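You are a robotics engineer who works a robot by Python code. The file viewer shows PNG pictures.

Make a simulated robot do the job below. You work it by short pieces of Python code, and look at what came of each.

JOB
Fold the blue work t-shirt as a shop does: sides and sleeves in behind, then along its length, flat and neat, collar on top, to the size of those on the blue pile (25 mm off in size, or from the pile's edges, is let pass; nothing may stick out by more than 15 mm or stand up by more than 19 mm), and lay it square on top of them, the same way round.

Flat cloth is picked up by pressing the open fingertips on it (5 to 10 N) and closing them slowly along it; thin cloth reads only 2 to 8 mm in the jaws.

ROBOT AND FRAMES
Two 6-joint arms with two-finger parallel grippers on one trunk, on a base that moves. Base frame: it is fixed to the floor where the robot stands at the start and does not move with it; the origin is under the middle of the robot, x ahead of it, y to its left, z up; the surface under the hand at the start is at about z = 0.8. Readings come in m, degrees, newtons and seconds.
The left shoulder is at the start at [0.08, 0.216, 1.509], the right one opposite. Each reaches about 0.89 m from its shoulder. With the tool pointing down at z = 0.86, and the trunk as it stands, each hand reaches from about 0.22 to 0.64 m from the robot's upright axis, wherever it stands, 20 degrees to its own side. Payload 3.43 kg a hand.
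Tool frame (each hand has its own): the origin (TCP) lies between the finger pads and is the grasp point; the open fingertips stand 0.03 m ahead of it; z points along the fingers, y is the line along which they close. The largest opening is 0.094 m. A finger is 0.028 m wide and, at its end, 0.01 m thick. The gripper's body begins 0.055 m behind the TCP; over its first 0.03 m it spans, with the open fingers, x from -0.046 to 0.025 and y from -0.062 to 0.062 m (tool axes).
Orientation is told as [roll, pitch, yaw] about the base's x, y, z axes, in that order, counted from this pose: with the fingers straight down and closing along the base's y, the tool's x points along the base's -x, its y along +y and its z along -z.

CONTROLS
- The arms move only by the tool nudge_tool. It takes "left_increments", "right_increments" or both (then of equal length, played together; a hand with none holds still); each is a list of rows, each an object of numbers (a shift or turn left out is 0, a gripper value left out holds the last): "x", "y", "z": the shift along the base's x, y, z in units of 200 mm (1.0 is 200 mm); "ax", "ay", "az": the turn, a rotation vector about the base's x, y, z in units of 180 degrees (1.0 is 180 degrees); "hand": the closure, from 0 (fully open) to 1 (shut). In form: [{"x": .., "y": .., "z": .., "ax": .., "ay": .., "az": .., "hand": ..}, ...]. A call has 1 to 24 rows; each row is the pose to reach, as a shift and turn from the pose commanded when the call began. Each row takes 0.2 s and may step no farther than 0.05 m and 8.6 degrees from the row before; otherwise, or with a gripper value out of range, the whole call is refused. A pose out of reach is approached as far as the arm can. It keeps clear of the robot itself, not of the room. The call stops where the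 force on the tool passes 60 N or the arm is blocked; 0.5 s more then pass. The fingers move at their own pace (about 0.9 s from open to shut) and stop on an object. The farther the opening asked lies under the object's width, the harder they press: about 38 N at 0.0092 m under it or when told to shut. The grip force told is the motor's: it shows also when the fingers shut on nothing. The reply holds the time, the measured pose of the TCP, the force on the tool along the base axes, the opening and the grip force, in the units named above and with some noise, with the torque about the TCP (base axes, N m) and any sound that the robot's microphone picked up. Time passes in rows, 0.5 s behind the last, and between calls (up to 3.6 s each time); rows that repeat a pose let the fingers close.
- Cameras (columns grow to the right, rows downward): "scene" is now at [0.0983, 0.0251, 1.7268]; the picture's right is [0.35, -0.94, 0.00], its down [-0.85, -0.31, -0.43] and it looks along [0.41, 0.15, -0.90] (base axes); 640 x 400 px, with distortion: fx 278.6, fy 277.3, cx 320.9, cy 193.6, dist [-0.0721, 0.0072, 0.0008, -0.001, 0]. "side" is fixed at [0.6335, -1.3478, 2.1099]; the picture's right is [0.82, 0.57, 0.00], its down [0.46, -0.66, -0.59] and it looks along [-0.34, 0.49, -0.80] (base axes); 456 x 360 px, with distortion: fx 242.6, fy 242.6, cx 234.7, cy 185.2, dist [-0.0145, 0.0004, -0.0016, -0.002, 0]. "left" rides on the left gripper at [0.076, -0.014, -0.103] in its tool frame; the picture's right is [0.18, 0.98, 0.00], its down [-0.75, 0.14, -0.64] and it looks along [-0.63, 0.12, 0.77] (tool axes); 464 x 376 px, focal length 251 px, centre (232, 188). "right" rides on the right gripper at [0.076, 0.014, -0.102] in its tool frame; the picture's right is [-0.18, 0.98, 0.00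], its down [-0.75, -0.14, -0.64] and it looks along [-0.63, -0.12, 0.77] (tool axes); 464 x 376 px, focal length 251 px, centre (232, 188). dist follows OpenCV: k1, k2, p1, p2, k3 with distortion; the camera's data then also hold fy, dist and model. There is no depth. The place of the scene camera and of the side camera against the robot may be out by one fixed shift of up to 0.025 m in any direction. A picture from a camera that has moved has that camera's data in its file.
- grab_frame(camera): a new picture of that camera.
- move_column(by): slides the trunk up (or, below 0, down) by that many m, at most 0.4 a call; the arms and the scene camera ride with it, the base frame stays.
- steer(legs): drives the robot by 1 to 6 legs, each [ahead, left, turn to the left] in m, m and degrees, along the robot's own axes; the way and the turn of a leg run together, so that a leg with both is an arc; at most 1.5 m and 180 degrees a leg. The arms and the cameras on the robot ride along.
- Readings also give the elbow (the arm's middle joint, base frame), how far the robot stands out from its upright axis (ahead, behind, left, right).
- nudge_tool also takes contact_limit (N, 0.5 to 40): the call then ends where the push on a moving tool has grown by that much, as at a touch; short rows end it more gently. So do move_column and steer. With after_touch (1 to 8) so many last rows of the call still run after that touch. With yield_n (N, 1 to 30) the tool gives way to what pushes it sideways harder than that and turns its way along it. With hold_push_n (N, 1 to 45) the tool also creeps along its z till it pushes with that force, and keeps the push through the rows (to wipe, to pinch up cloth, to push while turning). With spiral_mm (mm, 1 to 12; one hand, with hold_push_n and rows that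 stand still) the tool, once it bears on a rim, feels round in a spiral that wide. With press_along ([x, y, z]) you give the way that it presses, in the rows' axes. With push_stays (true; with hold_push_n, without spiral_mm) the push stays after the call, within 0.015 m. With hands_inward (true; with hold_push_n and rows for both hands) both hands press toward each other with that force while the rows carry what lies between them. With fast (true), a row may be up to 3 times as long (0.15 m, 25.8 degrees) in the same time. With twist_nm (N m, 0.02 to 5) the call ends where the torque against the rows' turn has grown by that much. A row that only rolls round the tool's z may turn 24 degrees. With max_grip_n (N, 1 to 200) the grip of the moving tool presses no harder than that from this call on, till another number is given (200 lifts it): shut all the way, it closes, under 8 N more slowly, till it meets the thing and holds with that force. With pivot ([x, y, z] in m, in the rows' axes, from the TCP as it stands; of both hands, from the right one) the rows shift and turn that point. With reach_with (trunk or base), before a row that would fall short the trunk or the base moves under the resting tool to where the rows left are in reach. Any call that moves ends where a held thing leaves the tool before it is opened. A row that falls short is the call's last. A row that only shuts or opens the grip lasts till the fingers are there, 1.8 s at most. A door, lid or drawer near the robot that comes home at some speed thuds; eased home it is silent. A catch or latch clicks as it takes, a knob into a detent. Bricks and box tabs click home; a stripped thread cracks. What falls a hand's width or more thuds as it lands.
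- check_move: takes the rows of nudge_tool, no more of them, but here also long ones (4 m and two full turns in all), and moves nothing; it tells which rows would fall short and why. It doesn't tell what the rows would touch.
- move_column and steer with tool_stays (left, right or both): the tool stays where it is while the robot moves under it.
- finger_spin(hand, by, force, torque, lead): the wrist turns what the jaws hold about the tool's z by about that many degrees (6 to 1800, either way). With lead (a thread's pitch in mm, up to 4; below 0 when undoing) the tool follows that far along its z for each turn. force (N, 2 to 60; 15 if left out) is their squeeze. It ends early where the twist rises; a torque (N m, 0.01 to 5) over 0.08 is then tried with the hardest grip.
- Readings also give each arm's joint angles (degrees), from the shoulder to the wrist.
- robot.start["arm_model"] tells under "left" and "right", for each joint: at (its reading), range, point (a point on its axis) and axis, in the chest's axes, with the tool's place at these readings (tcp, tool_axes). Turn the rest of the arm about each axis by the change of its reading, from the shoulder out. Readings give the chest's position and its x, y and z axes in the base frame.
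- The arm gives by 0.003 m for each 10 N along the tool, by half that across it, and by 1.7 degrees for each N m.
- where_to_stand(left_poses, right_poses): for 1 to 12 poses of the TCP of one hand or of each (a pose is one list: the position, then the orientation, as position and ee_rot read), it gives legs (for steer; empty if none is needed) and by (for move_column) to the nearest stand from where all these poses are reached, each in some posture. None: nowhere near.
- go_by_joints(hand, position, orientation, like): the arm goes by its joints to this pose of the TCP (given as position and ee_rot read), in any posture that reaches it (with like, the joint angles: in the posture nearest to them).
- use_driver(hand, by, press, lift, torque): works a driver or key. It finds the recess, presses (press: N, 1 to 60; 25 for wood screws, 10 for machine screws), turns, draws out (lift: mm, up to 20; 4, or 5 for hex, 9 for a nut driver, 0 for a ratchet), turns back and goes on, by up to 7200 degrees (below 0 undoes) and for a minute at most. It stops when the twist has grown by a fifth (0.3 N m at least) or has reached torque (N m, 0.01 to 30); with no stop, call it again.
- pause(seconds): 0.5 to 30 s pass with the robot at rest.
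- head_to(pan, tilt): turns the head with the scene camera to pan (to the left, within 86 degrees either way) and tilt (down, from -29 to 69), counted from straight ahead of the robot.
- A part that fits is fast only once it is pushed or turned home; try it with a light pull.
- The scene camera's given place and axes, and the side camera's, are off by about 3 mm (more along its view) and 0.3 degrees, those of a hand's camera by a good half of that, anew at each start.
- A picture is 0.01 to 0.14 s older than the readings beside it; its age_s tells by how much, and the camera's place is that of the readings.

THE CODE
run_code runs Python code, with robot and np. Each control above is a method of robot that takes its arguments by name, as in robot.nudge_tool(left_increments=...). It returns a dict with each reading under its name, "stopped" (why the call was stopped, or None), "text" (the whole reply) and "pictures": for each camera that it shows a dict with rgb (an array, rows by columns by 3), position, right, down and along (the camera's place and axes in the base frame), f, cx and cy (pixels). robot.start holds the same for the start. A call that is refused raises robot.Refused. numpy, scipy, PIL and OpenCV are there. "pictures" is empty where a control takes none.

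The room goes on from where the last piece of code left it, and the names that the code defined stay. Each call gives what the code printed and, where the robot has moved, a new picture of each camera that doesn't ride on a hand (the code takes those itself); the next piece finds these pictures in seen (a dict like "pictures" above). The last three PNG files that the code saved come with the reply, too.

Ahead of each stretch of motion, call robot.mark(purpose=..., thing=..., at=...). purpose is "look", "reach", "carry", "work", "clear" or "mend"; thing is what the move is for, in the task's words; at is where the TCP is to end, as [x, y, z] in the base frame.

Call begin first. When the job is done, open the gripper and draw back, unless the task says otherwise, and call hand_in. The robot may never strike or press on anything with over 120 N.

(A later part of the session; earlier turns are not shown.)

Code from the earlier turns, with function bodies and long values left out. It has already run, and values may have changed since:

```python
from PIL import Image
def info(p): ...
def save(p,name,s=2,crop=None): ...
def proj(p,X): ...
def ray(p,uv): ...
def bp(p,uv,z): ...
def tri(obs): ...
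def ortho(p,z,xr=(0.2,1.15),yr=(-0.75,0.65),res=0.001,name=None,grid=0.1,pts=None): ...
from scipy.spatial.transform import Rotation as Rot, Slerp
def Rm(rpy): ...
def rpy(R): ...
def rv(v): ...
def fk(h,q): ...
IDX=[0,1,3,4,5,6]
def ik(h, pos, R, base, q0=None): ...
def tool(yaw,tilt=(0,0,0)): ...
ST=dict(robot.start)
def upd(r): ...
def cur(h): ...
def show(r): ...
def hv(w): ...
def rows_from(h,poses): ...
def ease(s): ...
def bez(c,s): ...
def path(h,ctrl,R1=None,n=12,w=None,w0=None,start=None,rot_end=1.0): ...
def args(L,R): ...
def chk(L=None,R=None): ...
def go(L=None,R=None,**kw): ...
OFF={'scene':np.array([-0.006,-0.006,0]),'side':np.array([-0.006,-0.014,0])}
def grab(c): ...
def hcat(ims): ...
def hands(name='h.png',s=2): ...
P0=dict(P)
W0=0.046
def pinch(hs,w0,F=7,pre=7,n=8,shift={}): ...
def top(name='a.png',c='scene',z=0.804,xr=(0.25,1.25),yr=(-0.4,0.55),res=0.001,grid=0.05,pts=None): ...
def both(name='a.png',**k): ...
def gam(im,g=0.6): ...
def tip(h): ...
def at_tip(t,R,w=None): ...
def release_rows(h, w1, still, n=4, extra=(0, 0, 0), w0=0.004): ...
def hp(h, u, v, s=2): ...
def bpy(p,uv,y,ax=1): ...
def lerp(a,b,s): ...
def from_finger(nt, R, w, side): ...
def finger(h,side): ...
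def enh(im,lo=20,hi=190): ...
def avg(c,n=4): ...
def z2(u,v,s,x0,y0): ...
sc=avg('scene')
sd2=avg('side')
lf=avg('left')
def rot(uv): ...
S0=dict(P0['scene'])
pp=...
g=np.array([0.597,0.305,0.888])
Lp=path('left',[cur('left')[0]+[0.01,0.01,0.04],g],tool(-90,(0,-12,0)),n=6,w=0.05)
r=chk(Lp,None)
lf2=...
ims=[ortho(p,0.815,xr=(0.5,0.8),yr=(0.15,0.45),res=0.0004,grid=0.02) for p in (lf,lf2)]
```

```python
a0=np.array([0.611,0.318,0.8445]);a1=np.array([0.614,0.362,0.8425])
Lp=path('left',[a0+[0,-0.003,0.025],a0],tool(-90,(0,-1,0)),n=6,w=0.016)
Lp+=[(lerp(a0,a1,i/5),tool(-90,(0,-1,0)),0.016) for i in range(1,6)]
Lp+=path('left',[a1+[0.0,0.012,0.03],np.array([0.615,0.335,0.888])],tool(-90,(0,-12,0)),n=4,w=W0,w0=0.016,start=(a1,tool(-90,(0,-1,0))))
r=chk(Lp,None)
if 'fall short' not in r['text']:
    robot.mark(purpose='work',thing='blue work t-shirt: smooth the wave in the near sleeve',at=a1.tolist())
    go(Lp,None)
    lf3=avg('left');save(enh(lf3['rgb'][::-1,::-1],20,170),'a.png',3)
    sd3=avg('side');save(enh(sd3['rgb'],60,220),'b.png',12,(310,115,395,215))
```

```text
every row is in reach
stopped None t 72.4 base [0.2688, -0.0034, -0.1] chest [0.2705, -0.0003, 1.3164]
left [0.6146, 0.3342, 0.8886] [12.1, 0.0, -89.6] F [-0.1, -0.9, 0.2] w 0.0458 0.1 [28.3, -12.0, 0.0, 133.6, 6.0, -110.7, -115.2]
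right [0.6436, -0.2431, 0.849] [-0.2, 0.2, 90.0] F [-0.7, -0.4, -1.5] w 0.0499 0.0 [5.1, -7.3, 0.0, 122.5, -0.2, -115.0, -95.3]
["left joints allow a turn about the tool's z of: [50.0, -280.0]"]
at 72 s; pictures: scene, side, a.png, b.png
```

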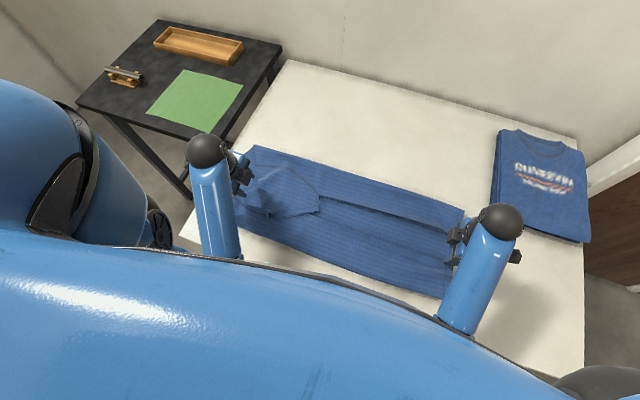

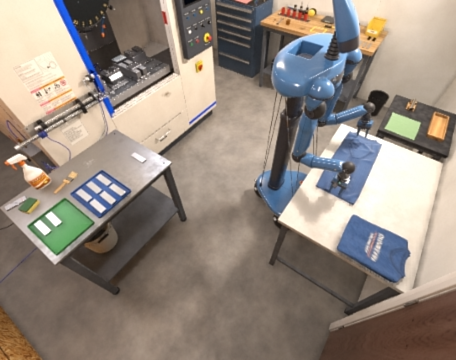

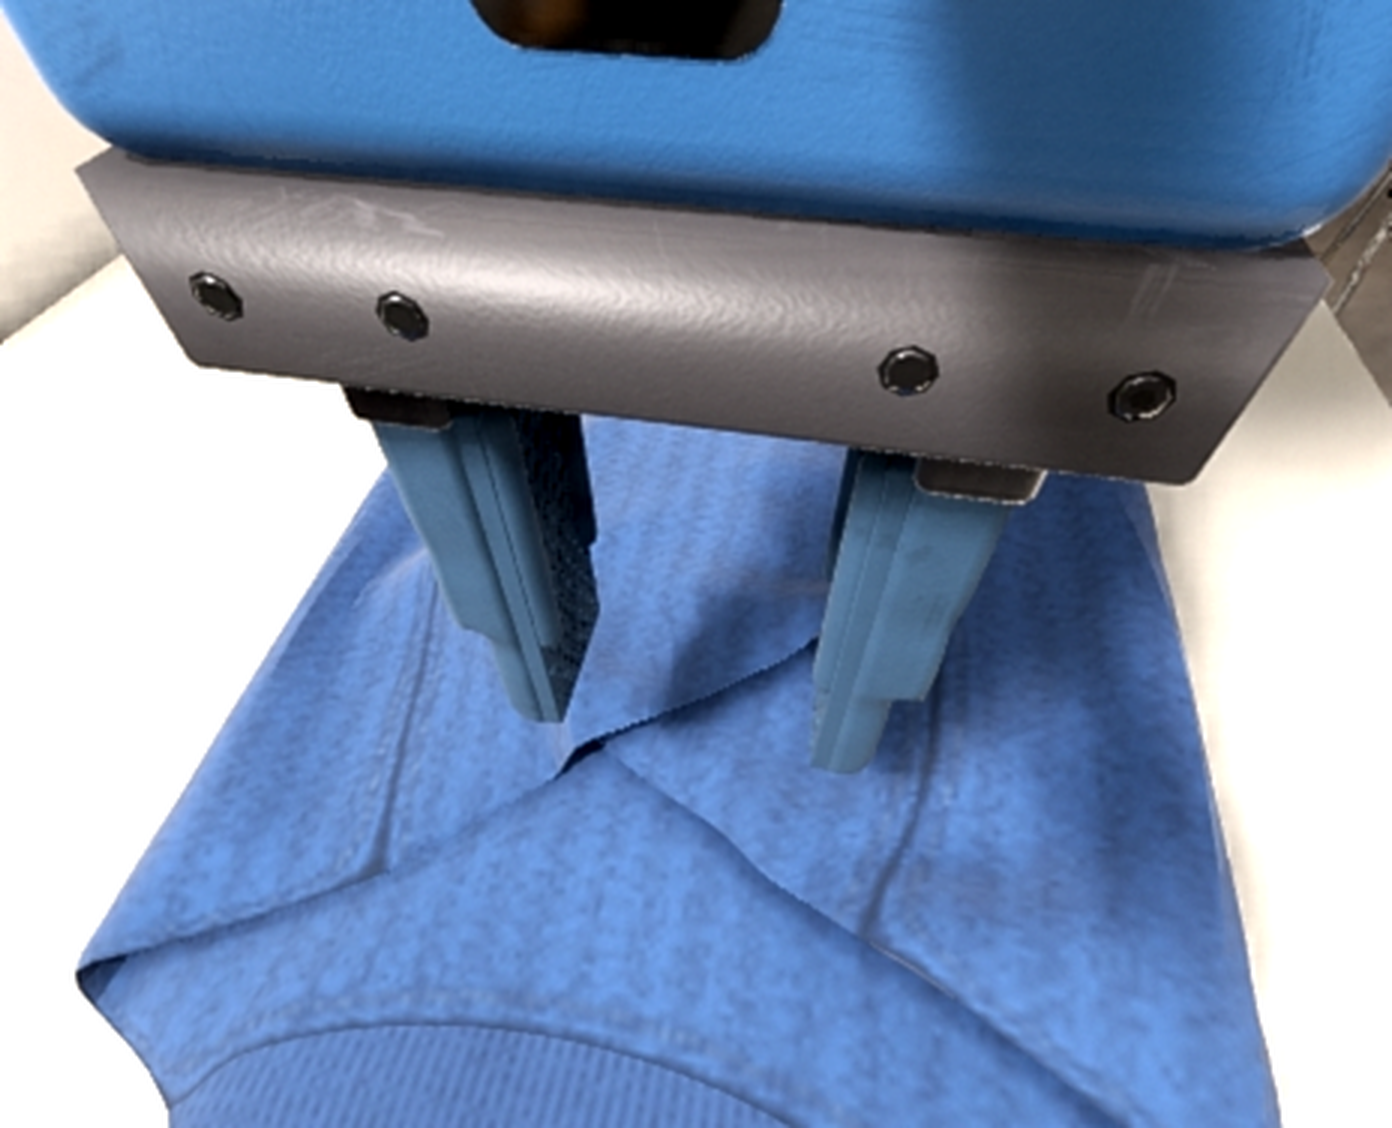

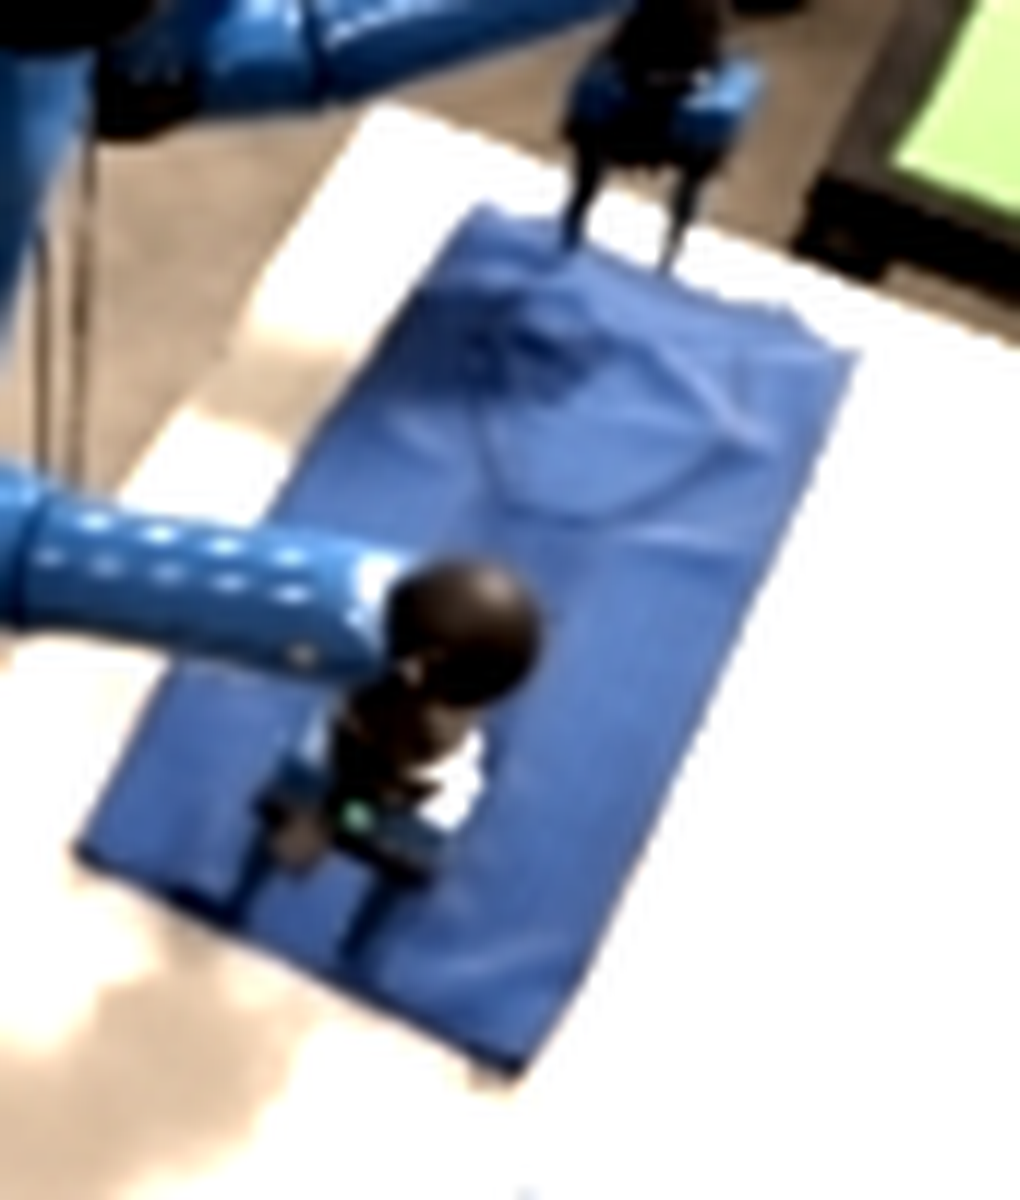

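```python
rt=grab('right')
print('hem corners',bp(rt,hp('right',946,610),0.806).round(3),bp(rt,hp('right',1837,454),0.808).round(3))
def segs(h,q,base):
    Rb=rv([0,0,base[2]]);o=np.array([base[0],base[1],base[3]])
    p,R,pts=fk(h,q);pts=[Rb@a+o for a in pts];p=Rb@p+o
    return [(pts[1],pts[3]),(pts[3],pts[5]),(pts[5],p)]
def sdist(A,B):
    t=np.linspace(0,1,15)[:,None];a=np.vstack([s0+(s1-s0)*t for s0,s1 in A]);b=np.vstack([s0+(s1-s0)*t for s0,s1 in B])
    return np.linalg.norm(a[:,None]-b[None],axis=2).min()
def test(seq,qL=None,qR=None):
    qL=ST['left_joint angles'] if qL is None else qL;qR=ST['right_joint angles'] if qR is None else qR
    for base,(pl,Rl),(pr,Rr) in seq:
        qL,eL,a=ik('left',pl,Rl,base,qL);qR,eR,b=ik('right',pr,Rr,base,qR)
        print(np.round(base,2),np.round(pl,2),'L',qL[IDX].round(),round(eL,3),'R',qR[IDX].round(),round(eR,3),'gap',round(sdist(segs('left',qL,base),segs('right',qR,base)),3),'elb z',a[3][2].round(2),b[3][2].round(2))
    return qL,qR
def pair(y,z,t,xl=0.715,xr=0.521):
    Rl=tool(-180,(t,0,0));Rr=tool(0,(t,0,0))
    return at_tip((xl,y,z),Rl)[:2],at_tip((xr,y,z),Rr)[:2]
print(tool(0,(-30,0,0))[:,2])
seq=[((0.27,0,0,1.316),*pair(-0.233,0.802,0,0.747,0.553)),
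     ((0.27,0,0,1.508),*pair(-0.233,0.994,0,0.747,0.553)),
     ((0.27,0,0,1.508),*pair(-0.36,1.05,-35)),
     ((0.27,-0.38,0,1.508),*pair(-0.74,1.05,-35)),
     ((0.27,-0.38,0,1.508),*pair(-0.82,1.05,-35)),
     ((0.27,-0.38,0,1.508),*pair(-0.66,1.07,-35)),
     ((0.27,-0.38,0,1.508),*pair(-0.52,1.0,-35)),
     ((0.27,-0.38,0,1.508),*pair(-0.39,0.83,-30)),
     ((0.27,-0.3,0,1.508),*pair(-0.82,1.05,-45)),
     ((0.27,-0.3,0,1.508),*pair(-0.39,0.83,-30)),
     ((0.27,-0.24,0,1.508),*pair(-0.39,0.83,-30)),
     ((0.27,-0.24,0,1.508),*pair(-0.30,0.83,0)),
     ]
q_=test(seq,[-49,40,0,40,0,-80,-131],[0,-20,0,130,0,-110,0])
```

```text
hem corners [ 0.517 -0.259  0.806] [ 0.79  -0.26   0.808]
[ 0.        -0.5       -0.8660254]
[0.27 0.   0.   1.32] [ 0.75 -0.23  0.83] L [ -48.   45.   42.    0.  -88. -132.] 0.0 R [   5.  -23.  132.   -0. -109.   -5.] 0.0 gap 0.147 elb z 1.09 0.97
[0.27 0.   0.   1.51] [ 0.75 -0.23  1.02] L [ -48.   45.   42.    0.  -88. -132.] 0.0 R [   5.  -23.  132.   -0. -109.   -5.] 0.0 gap 0.147 elb z 1.28 1.16
[0.27 0.   0.   1.51] [ 0.72 -0.34  1.07] L [ -50.   38.   58.   23.  -69. -133.] 0.0 R [   3.  -28.  138.  -36. -104.  -14.] 0.0 gap 0.15 elb z 1.25 1.17
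[ 0.27 -0.38  0.    1.51] [ 0.72 -0.72  1.07] L [ -50.   38.   58.   23.  -69. -133.] 0.0 R [   3.  -28.  138.  -36. -104.  -14.] 0.0 gap 0.15 elb z 1.25 1.17
[ 0.27 -0.38  0.    1.51] [ 0.72 -0.8   1.07] L [ -55.   61.   12.   27.  -46. -139.] 0.004 R [ 28. -24. 136. -31. -93. -34.] 0.0 gap 0.163 elb z 1.37 1.16
[ 0.27 -0.38  0.    1.51] [ 0.72 -0.64  1.09] L [ -43.   66.    2.   35.  -65. -156.] 0.086 R [ -20.  -29.  141.  -37. -115.    3.] 0.019 gap 0.204 elb z 1.4 1.17
[ 0.27 -0.38  0.    1.51] [ 0.72 -0.5   1.02] L [ -29.   57.    2.   39.  -71. -172.] 0.116 R [ -49.  -20.  122.  -26. -115.   38.] 0.047 gap 0.227 elb z 1.34 1.16
[ 0.27 -0.38  0.    1.51] [ 0.72 -0.38  0.86] L [ -17.    7.   68.   30.  -68. -172.] 0.004 R [ -62.    5.   70.  -14. -102.   62.] 0.0 gap 0.089 elb z 1.15 1.15
[ 0.27 -0.3   0.    1.51] [ 0.72 -0.8   1.07] L [ -58.   60.   12.   36.  -32. -143.] 0.047 R [ 39. -21. 128. -34. -78. -41.] 0.0 gap 0.156 elb z 1.36 1.16
[ 0.27 -0.3   0.    1.51] [ 0.72 -0.38  0.86] L [ -27.   13.   59.   30.  -61. -165.] 0.0 R [ -55.   -6.   83.  -17. -101.   55.] 0.0 gap 0.113 elb z 1.16 1.14
[ 0.27 -0.24  0.    1.51] [ 0.72 -0.38  0.86] L [ -34.   20.   50.   30.  -55. -160.] 0.0 R [-47. -13.  89. -20. -98.  48.] 0.0 gap 0.131 elb z 1.18 1.15
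[ 0.27 -0.24  0.    1.51] [ 0.72 -0.3   0.86] L [ -37.   20.   55.    0.  -75. -143.] 0.0 R [-42. -18.  99.   0. -81.  42.] 0.0 gap 0.13 elb z 1.18 1.15
at 72 s; pictures: none, as the robot has not moved
```

```python
gL=np.array([0.747,-0.231,0.845]);gR=np.array([0.553,-0.231,0.845])
n=18
Lp=path('left',[[0.80,0.2,0.89],[0.77,-0.2,0.89],gL],tool(-180),n=n,w=W0,rot_end=0.9)
Rp=path('right',[[0.63,-0.245,0.885],[0.555,-0.235,0.88],gR],tool(0),n=n,w=W0,rot_end=0.85)
Rp=[(p,rv([0,-9*np.sin(np.pi*(i+1)/n)**0.7 if i<n-1 else 0,0])@R,w) for i,(p,R,w) in enumerate(Rp)]
r=chk(Lp,Rp)
if 'fall short' not in r['text']:
    robot.mark(purpose='reach',thing='blue work t-shirt: both hem corners',at=gR.tolist())
    go(Lp,Rp)
    hands();both(xr=(0.35,1.05))
```

```text
every row is in reach
Traceback (most recent call last):
  File "code35", line 10, in <module>
    go(Lp,Rp)
    ~~^^^^^^^
  File "code7", line 46, in go
    r=upd(robot.nudge_tool(**args(L,R),**kw));show(r);return r
          ~~~~~~~~~~~~~~~~^^^^^^^^^^^^^^^^^^
Refused: row 8 steps farther than a row can; nothing moved
at 72 s; pictures: scene, side
```

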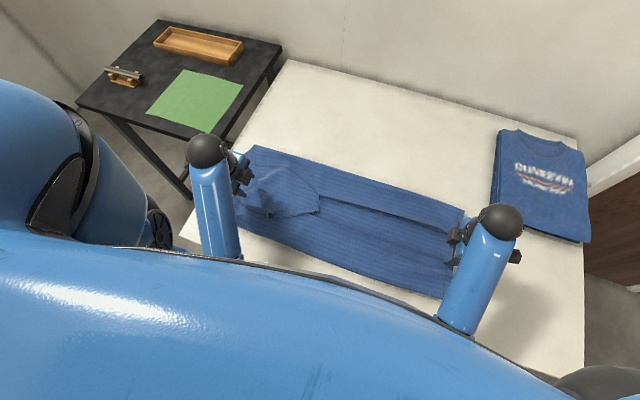

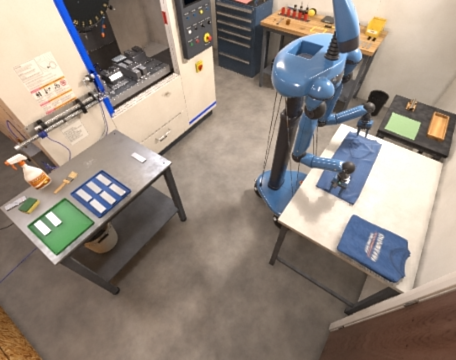

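```python
def maxstep(h,ps):
    p,R=cur(h);a=b=0
    for q,S,w in ps:
        a=max(a,np.linalg.norm(q-p));b=max(b,np.degrees(Rot.from_matrix(S@R.T).magnitude()));p,R=q,S
    return round(a,4),round(b,2)
n=21
Lp=path('left',[[0.79,0.17,0.89],[0.765,-0.17,0.895],gL],tool(-180),n=n,w=W0,rot_end=0.9)
Rp=path('right',[[0.63,-0.245,0.885],[0.555,-0.235,0.88],gR],tool(0),n=n,w=W0,rot_end=0.85)
Rp=[(p,rv([0,-9*np.sin(np.pi*(i+1)/n)**0.7 if i<n-1 else 0,0])@R,w) for i,(p,R,w) in enumerate(Rp)]
print(maxstep('left',Lp),maxstep('right',Rp))
r=chk(Lp,Rp)
if 'fall short' not in r['text']:
    robot.mark(purpose='reach',thing='blue work t-shirt: both hem corners',at=gR.tolist())
    go(Lp,Rp)
    hands();both(xr=(0.35,1.05))
```

```text
(np.float64(0.0416), np.float64(5.18)) (np.float64(0.0075), np.float64(5.42))
every row is in reach
stopped None t 77.0 base [0.2688, -0.0034, -0.1] chest [0.2709, -0.0004, 1.3164]
left [0.7476, -0.2311, 0.8451] [-0.1, 0.0, 179.8] F [0.0, 1.0, 0.1] w 0.0458 0.1 [-48.3, 44.2, 0.0, 46.7, -0.1, -91.0, -131.8]
right [0.5525, -0.2309, 0.8447] [-0.1, -0.2, 0.3] F [1.1, -1.5, -0.5] w 0.0461 0.1 [4.0, -23.0, 0.0, 134.4, -0.1, -111.2, -4.5]
["left joints allow a turn about the tool's z of: [40.0, -300.0]", "right joints allow a turn about the tool's z of: [170.0, -160.0]"]
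at 77 s; pictures: scene, side, h.png, a.png
```

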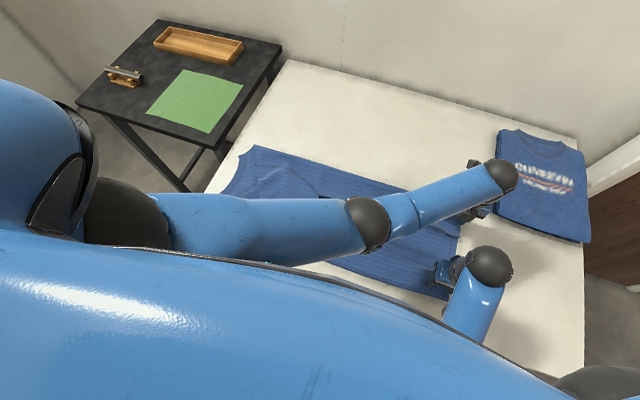

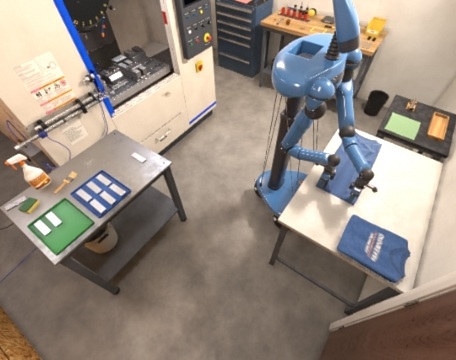

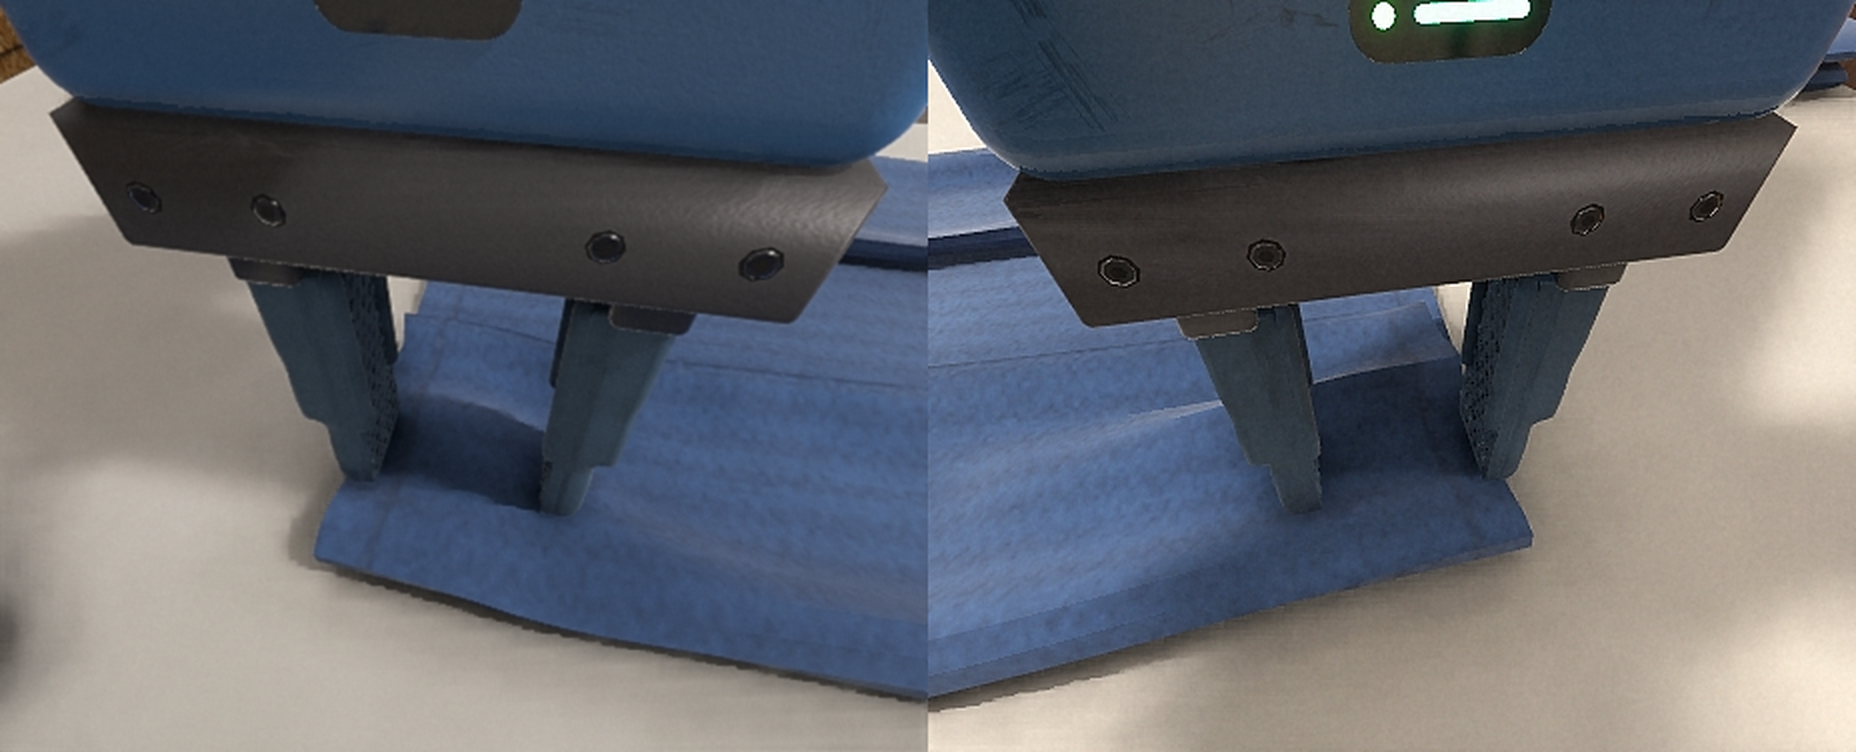

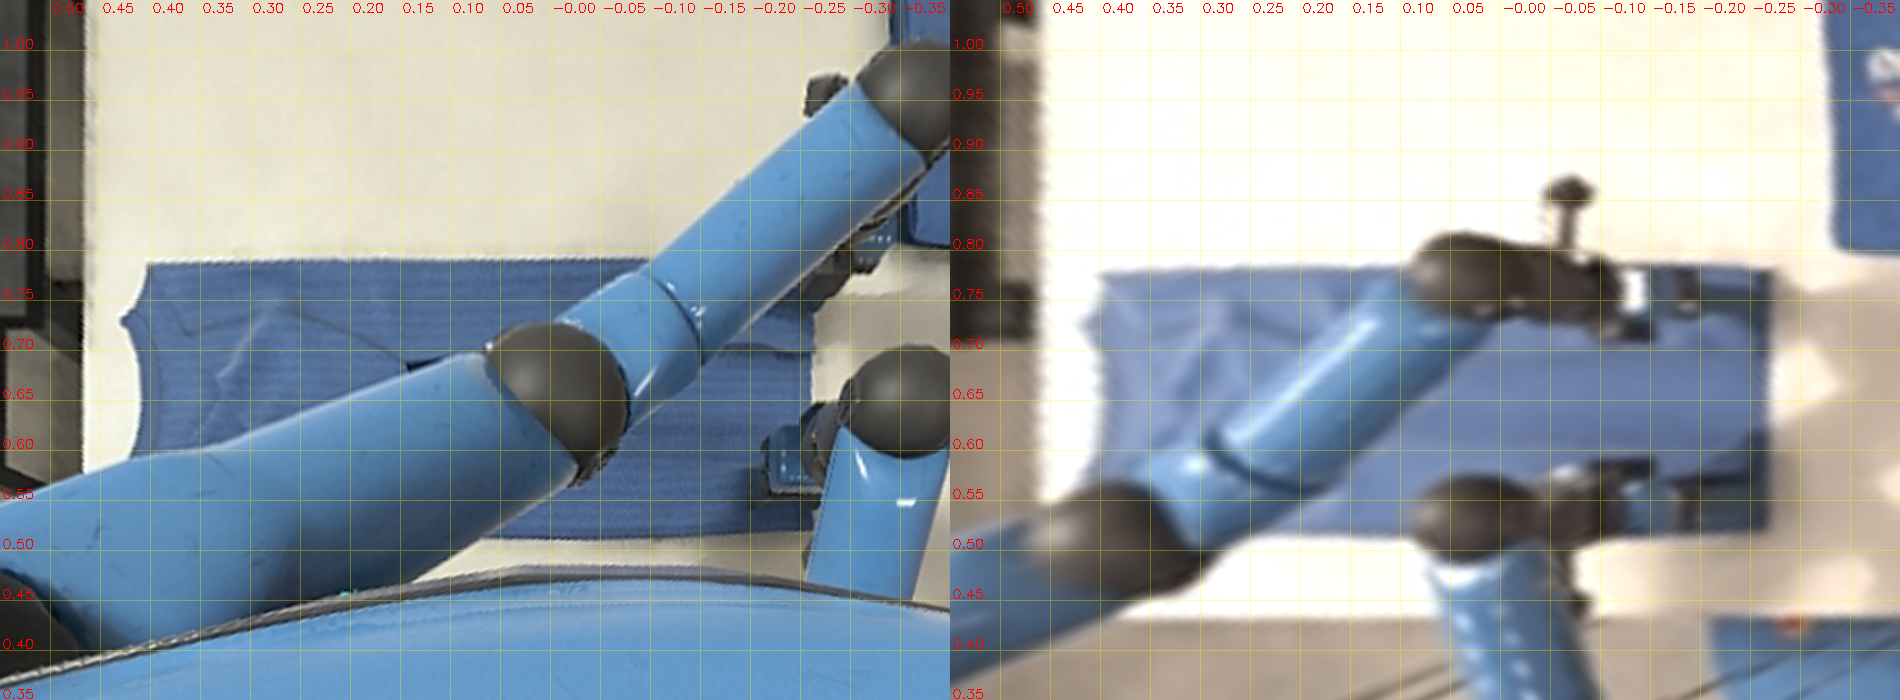

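```python
robot.mark(purpose='reach',thing='blue work t-shirt: pinch both hem corners',at=[0.553,-0.231,0.834])
pinch(['left','right'],W0,pre=5,shift={'left':[0,0,-0.008],'right':[0,0,-0.008]})
hands();both(xr=(0.35,1.05))
```

```text
stopped None t 82.0 base [0.2688, -0.0034, -0.1] chest [0.2696, 0.0003, 1.3165]
left [0.747, -0.2308, 0.8349] [-0.2, 0.4, 180.0] F [0.7, 0.5, 6.5] w 0.0043 38.7 [-48.4, 44.5, 0.0, 44.1, -0.4, -88.6, -131.5]
right [0.5532, -0.2312, 0.8346] [0.0, -0.3, 0.1] F [0.5, -2.7, 7.1] w 0.0041 37.8 [4.3, -23.1, 0.0, 132.6, 0.0, -109.2, -4.5]
["left joints allow a turn about the tool's z of: [40.0, -300.0]", "right joints allow a turn about the tool's z of: [170.0, -160.0]"]
at 82 s; pictures: scene, side, h.png, a.png
```

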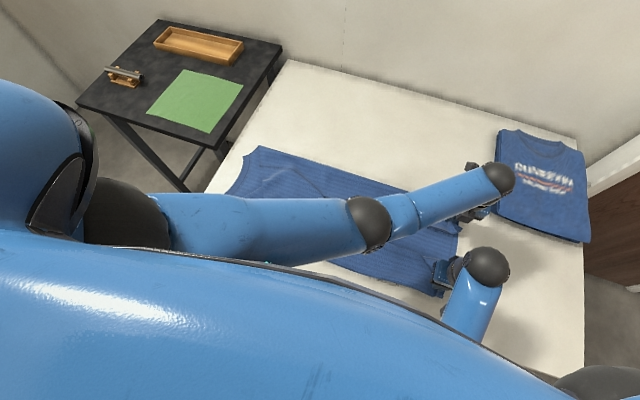

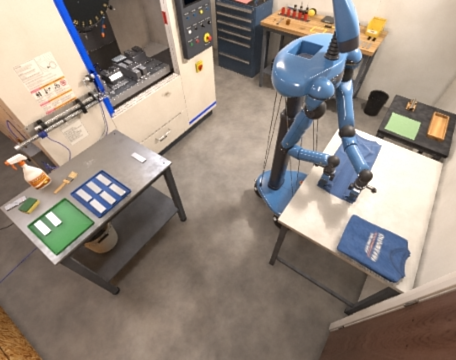

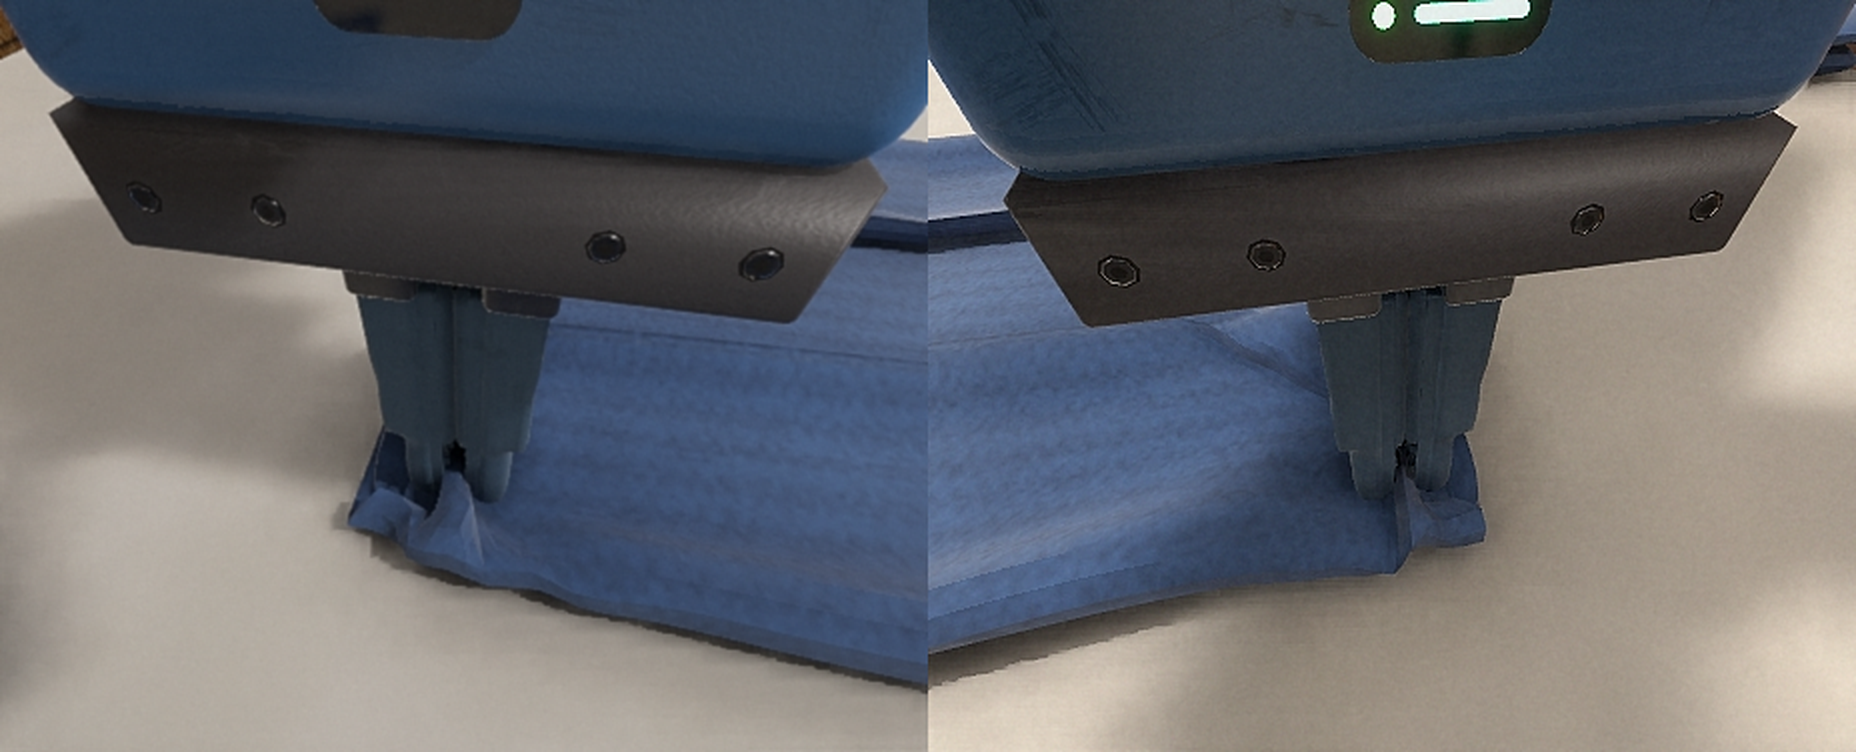

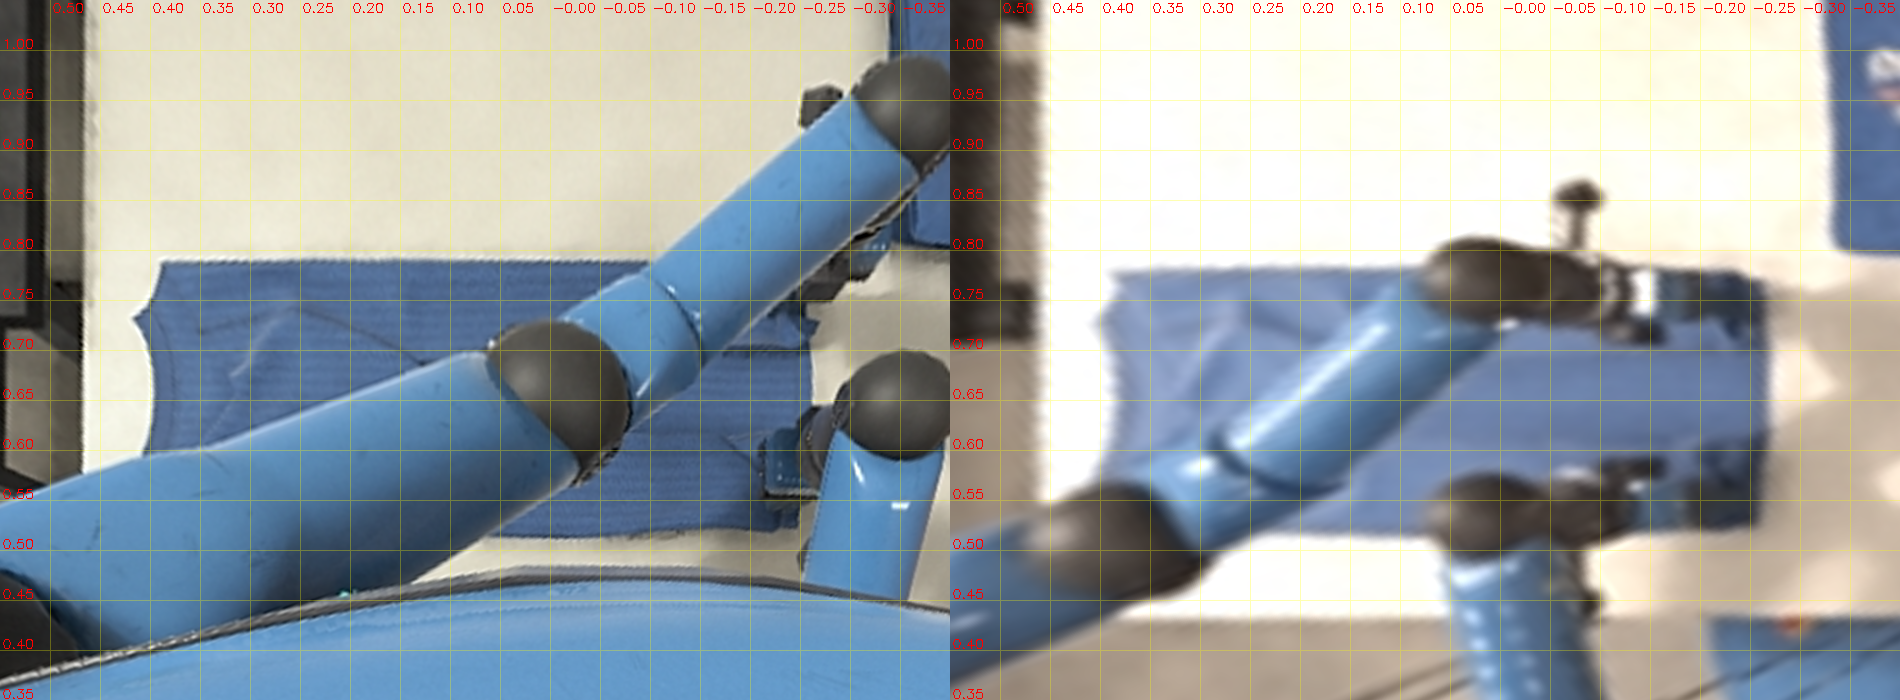

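```python
a=avg('left');b=avg('right');sc=avg('scene');sd=avg('side')
save(hcat([enh(a['rgb'][::-1,::-1],5,130)[190:320,150:290],enh(b['rgb'][::-1,::-1],5,130)[190:320,170:310]]),'a.png',7)
save(hcat([enh(sc['rgb'],20,170)[190:310,410:510],enh(sd['rgb'],20,200)[130:230,300:400]]),'b.png',8)
```

```text
at 82 s; pictures: a.png, b.png
```

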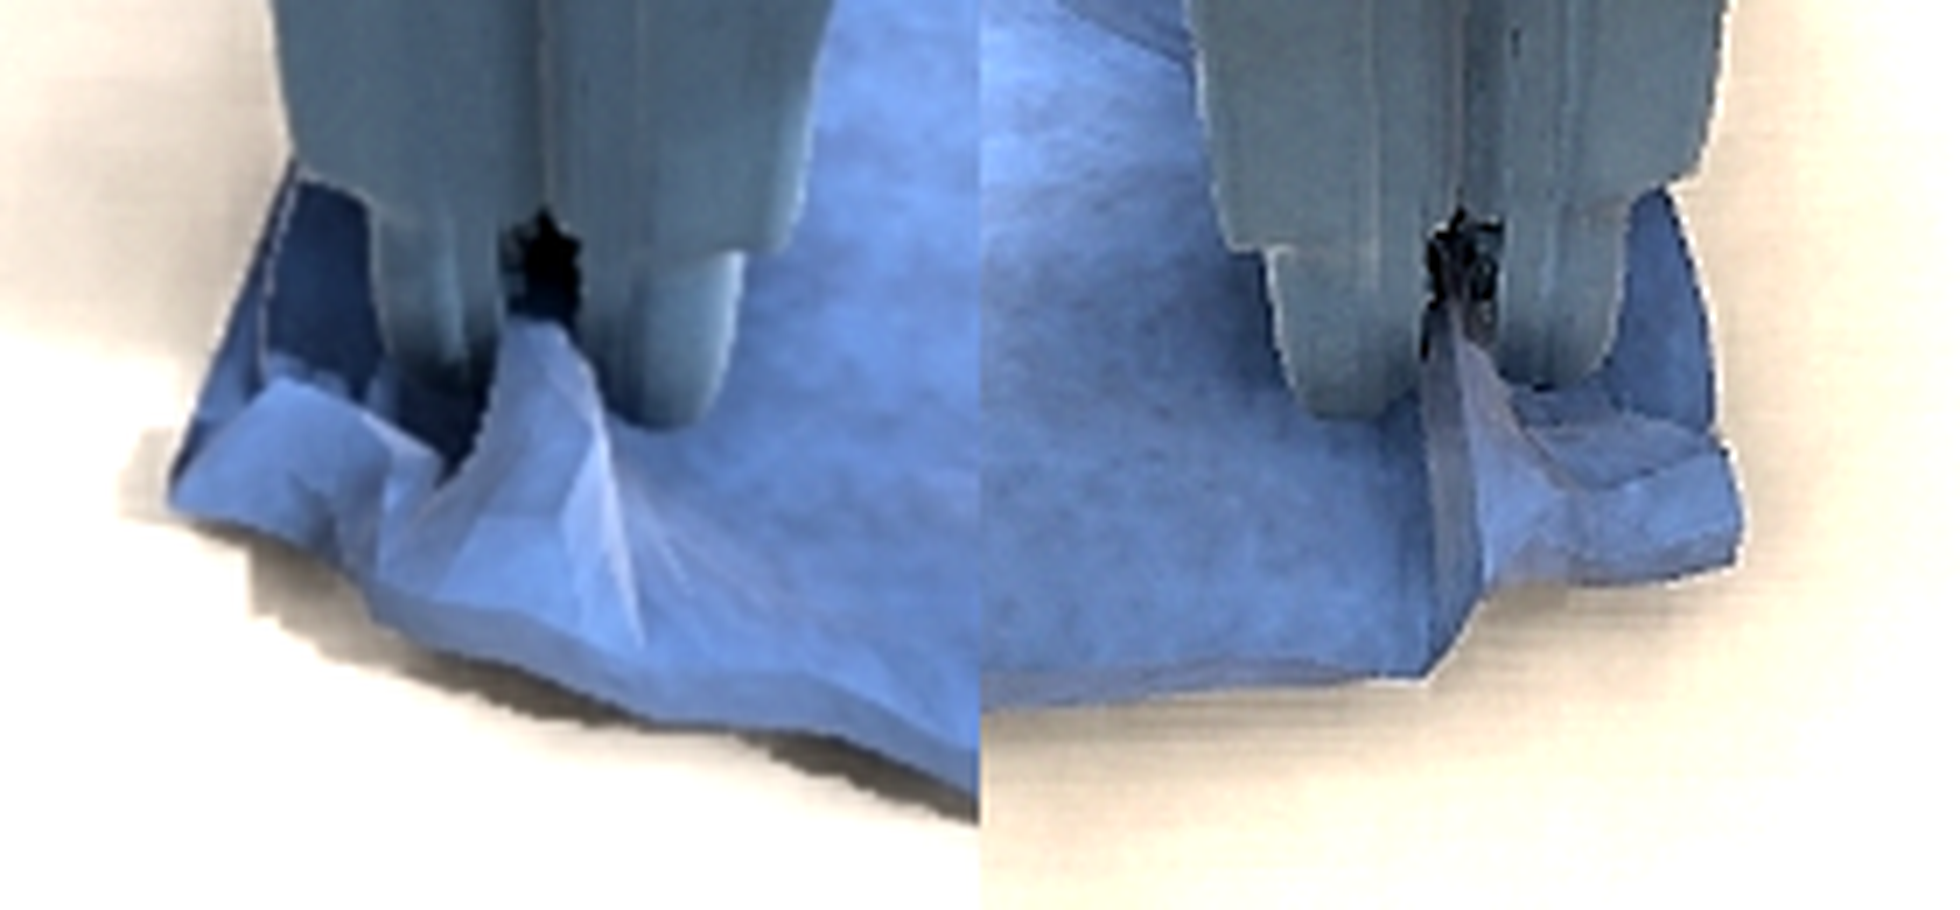

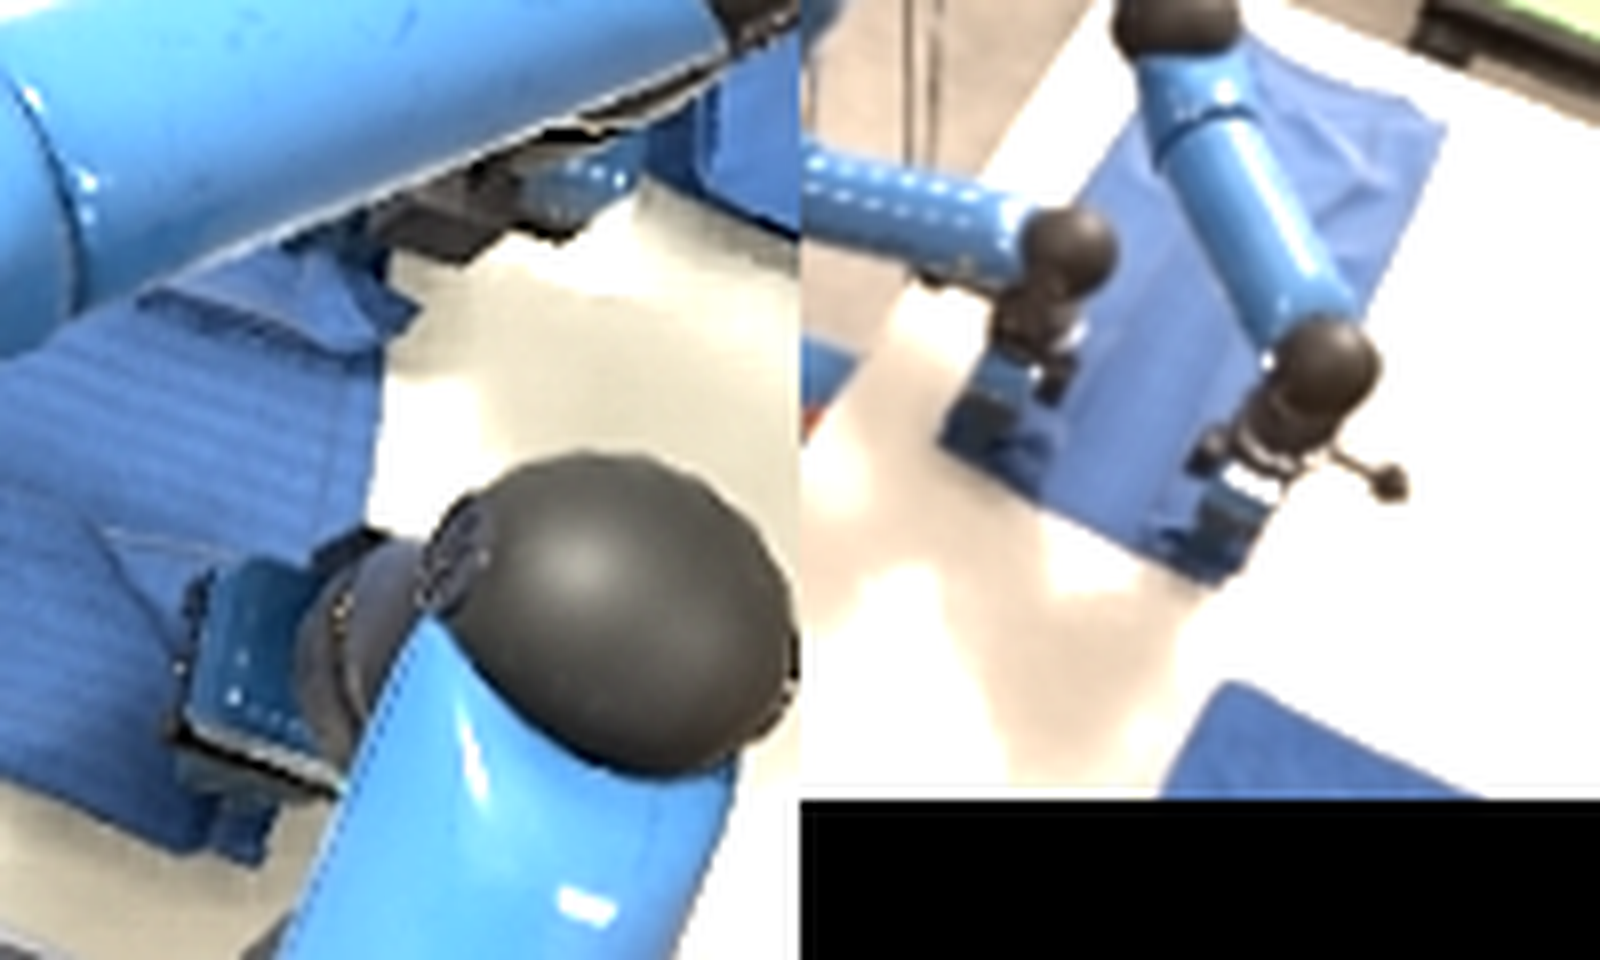

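```python
robot.mark(purpose='work',thing='blue work t-shirt: lift the hem for the fold along its length',at=[0.553,-0.231,1.02])
show(upd(robot.move_column(by=0.08)))
hands()
sc=avg('scene');sd=avg('side')
save(hcat([enh(sc['rgb'],20,170)[190:310,390:510],enh(sd['rgb'],20,200)[110:230,300:400]]),'b.png',8)
```

```text
stopped None t 83.5 base [0.2688, -0.0034, -0.1] chest [0.2706, -0.0003, 1.3965]
left [0.7468, -0.2303, 0.9114] [-0.3, 0.3, 180.0] F [-1.2, -0.2, 0.0] w 0.0043 38.1 [-48.4, 44.3, 0.0, 43.9, -0.4, -88.3, -131.5]
right [0.5531, -0.2308, 0.9121] [0.1, -0.1, 0.1] F [0.5, -1.4, -0.3] w 0.0041 38.5 [4.2, -23.3, 0.0, 132.3, 0.2, -108.9, -4.4]
at 84 s; pictures: scene, side, h.png, b.png
```

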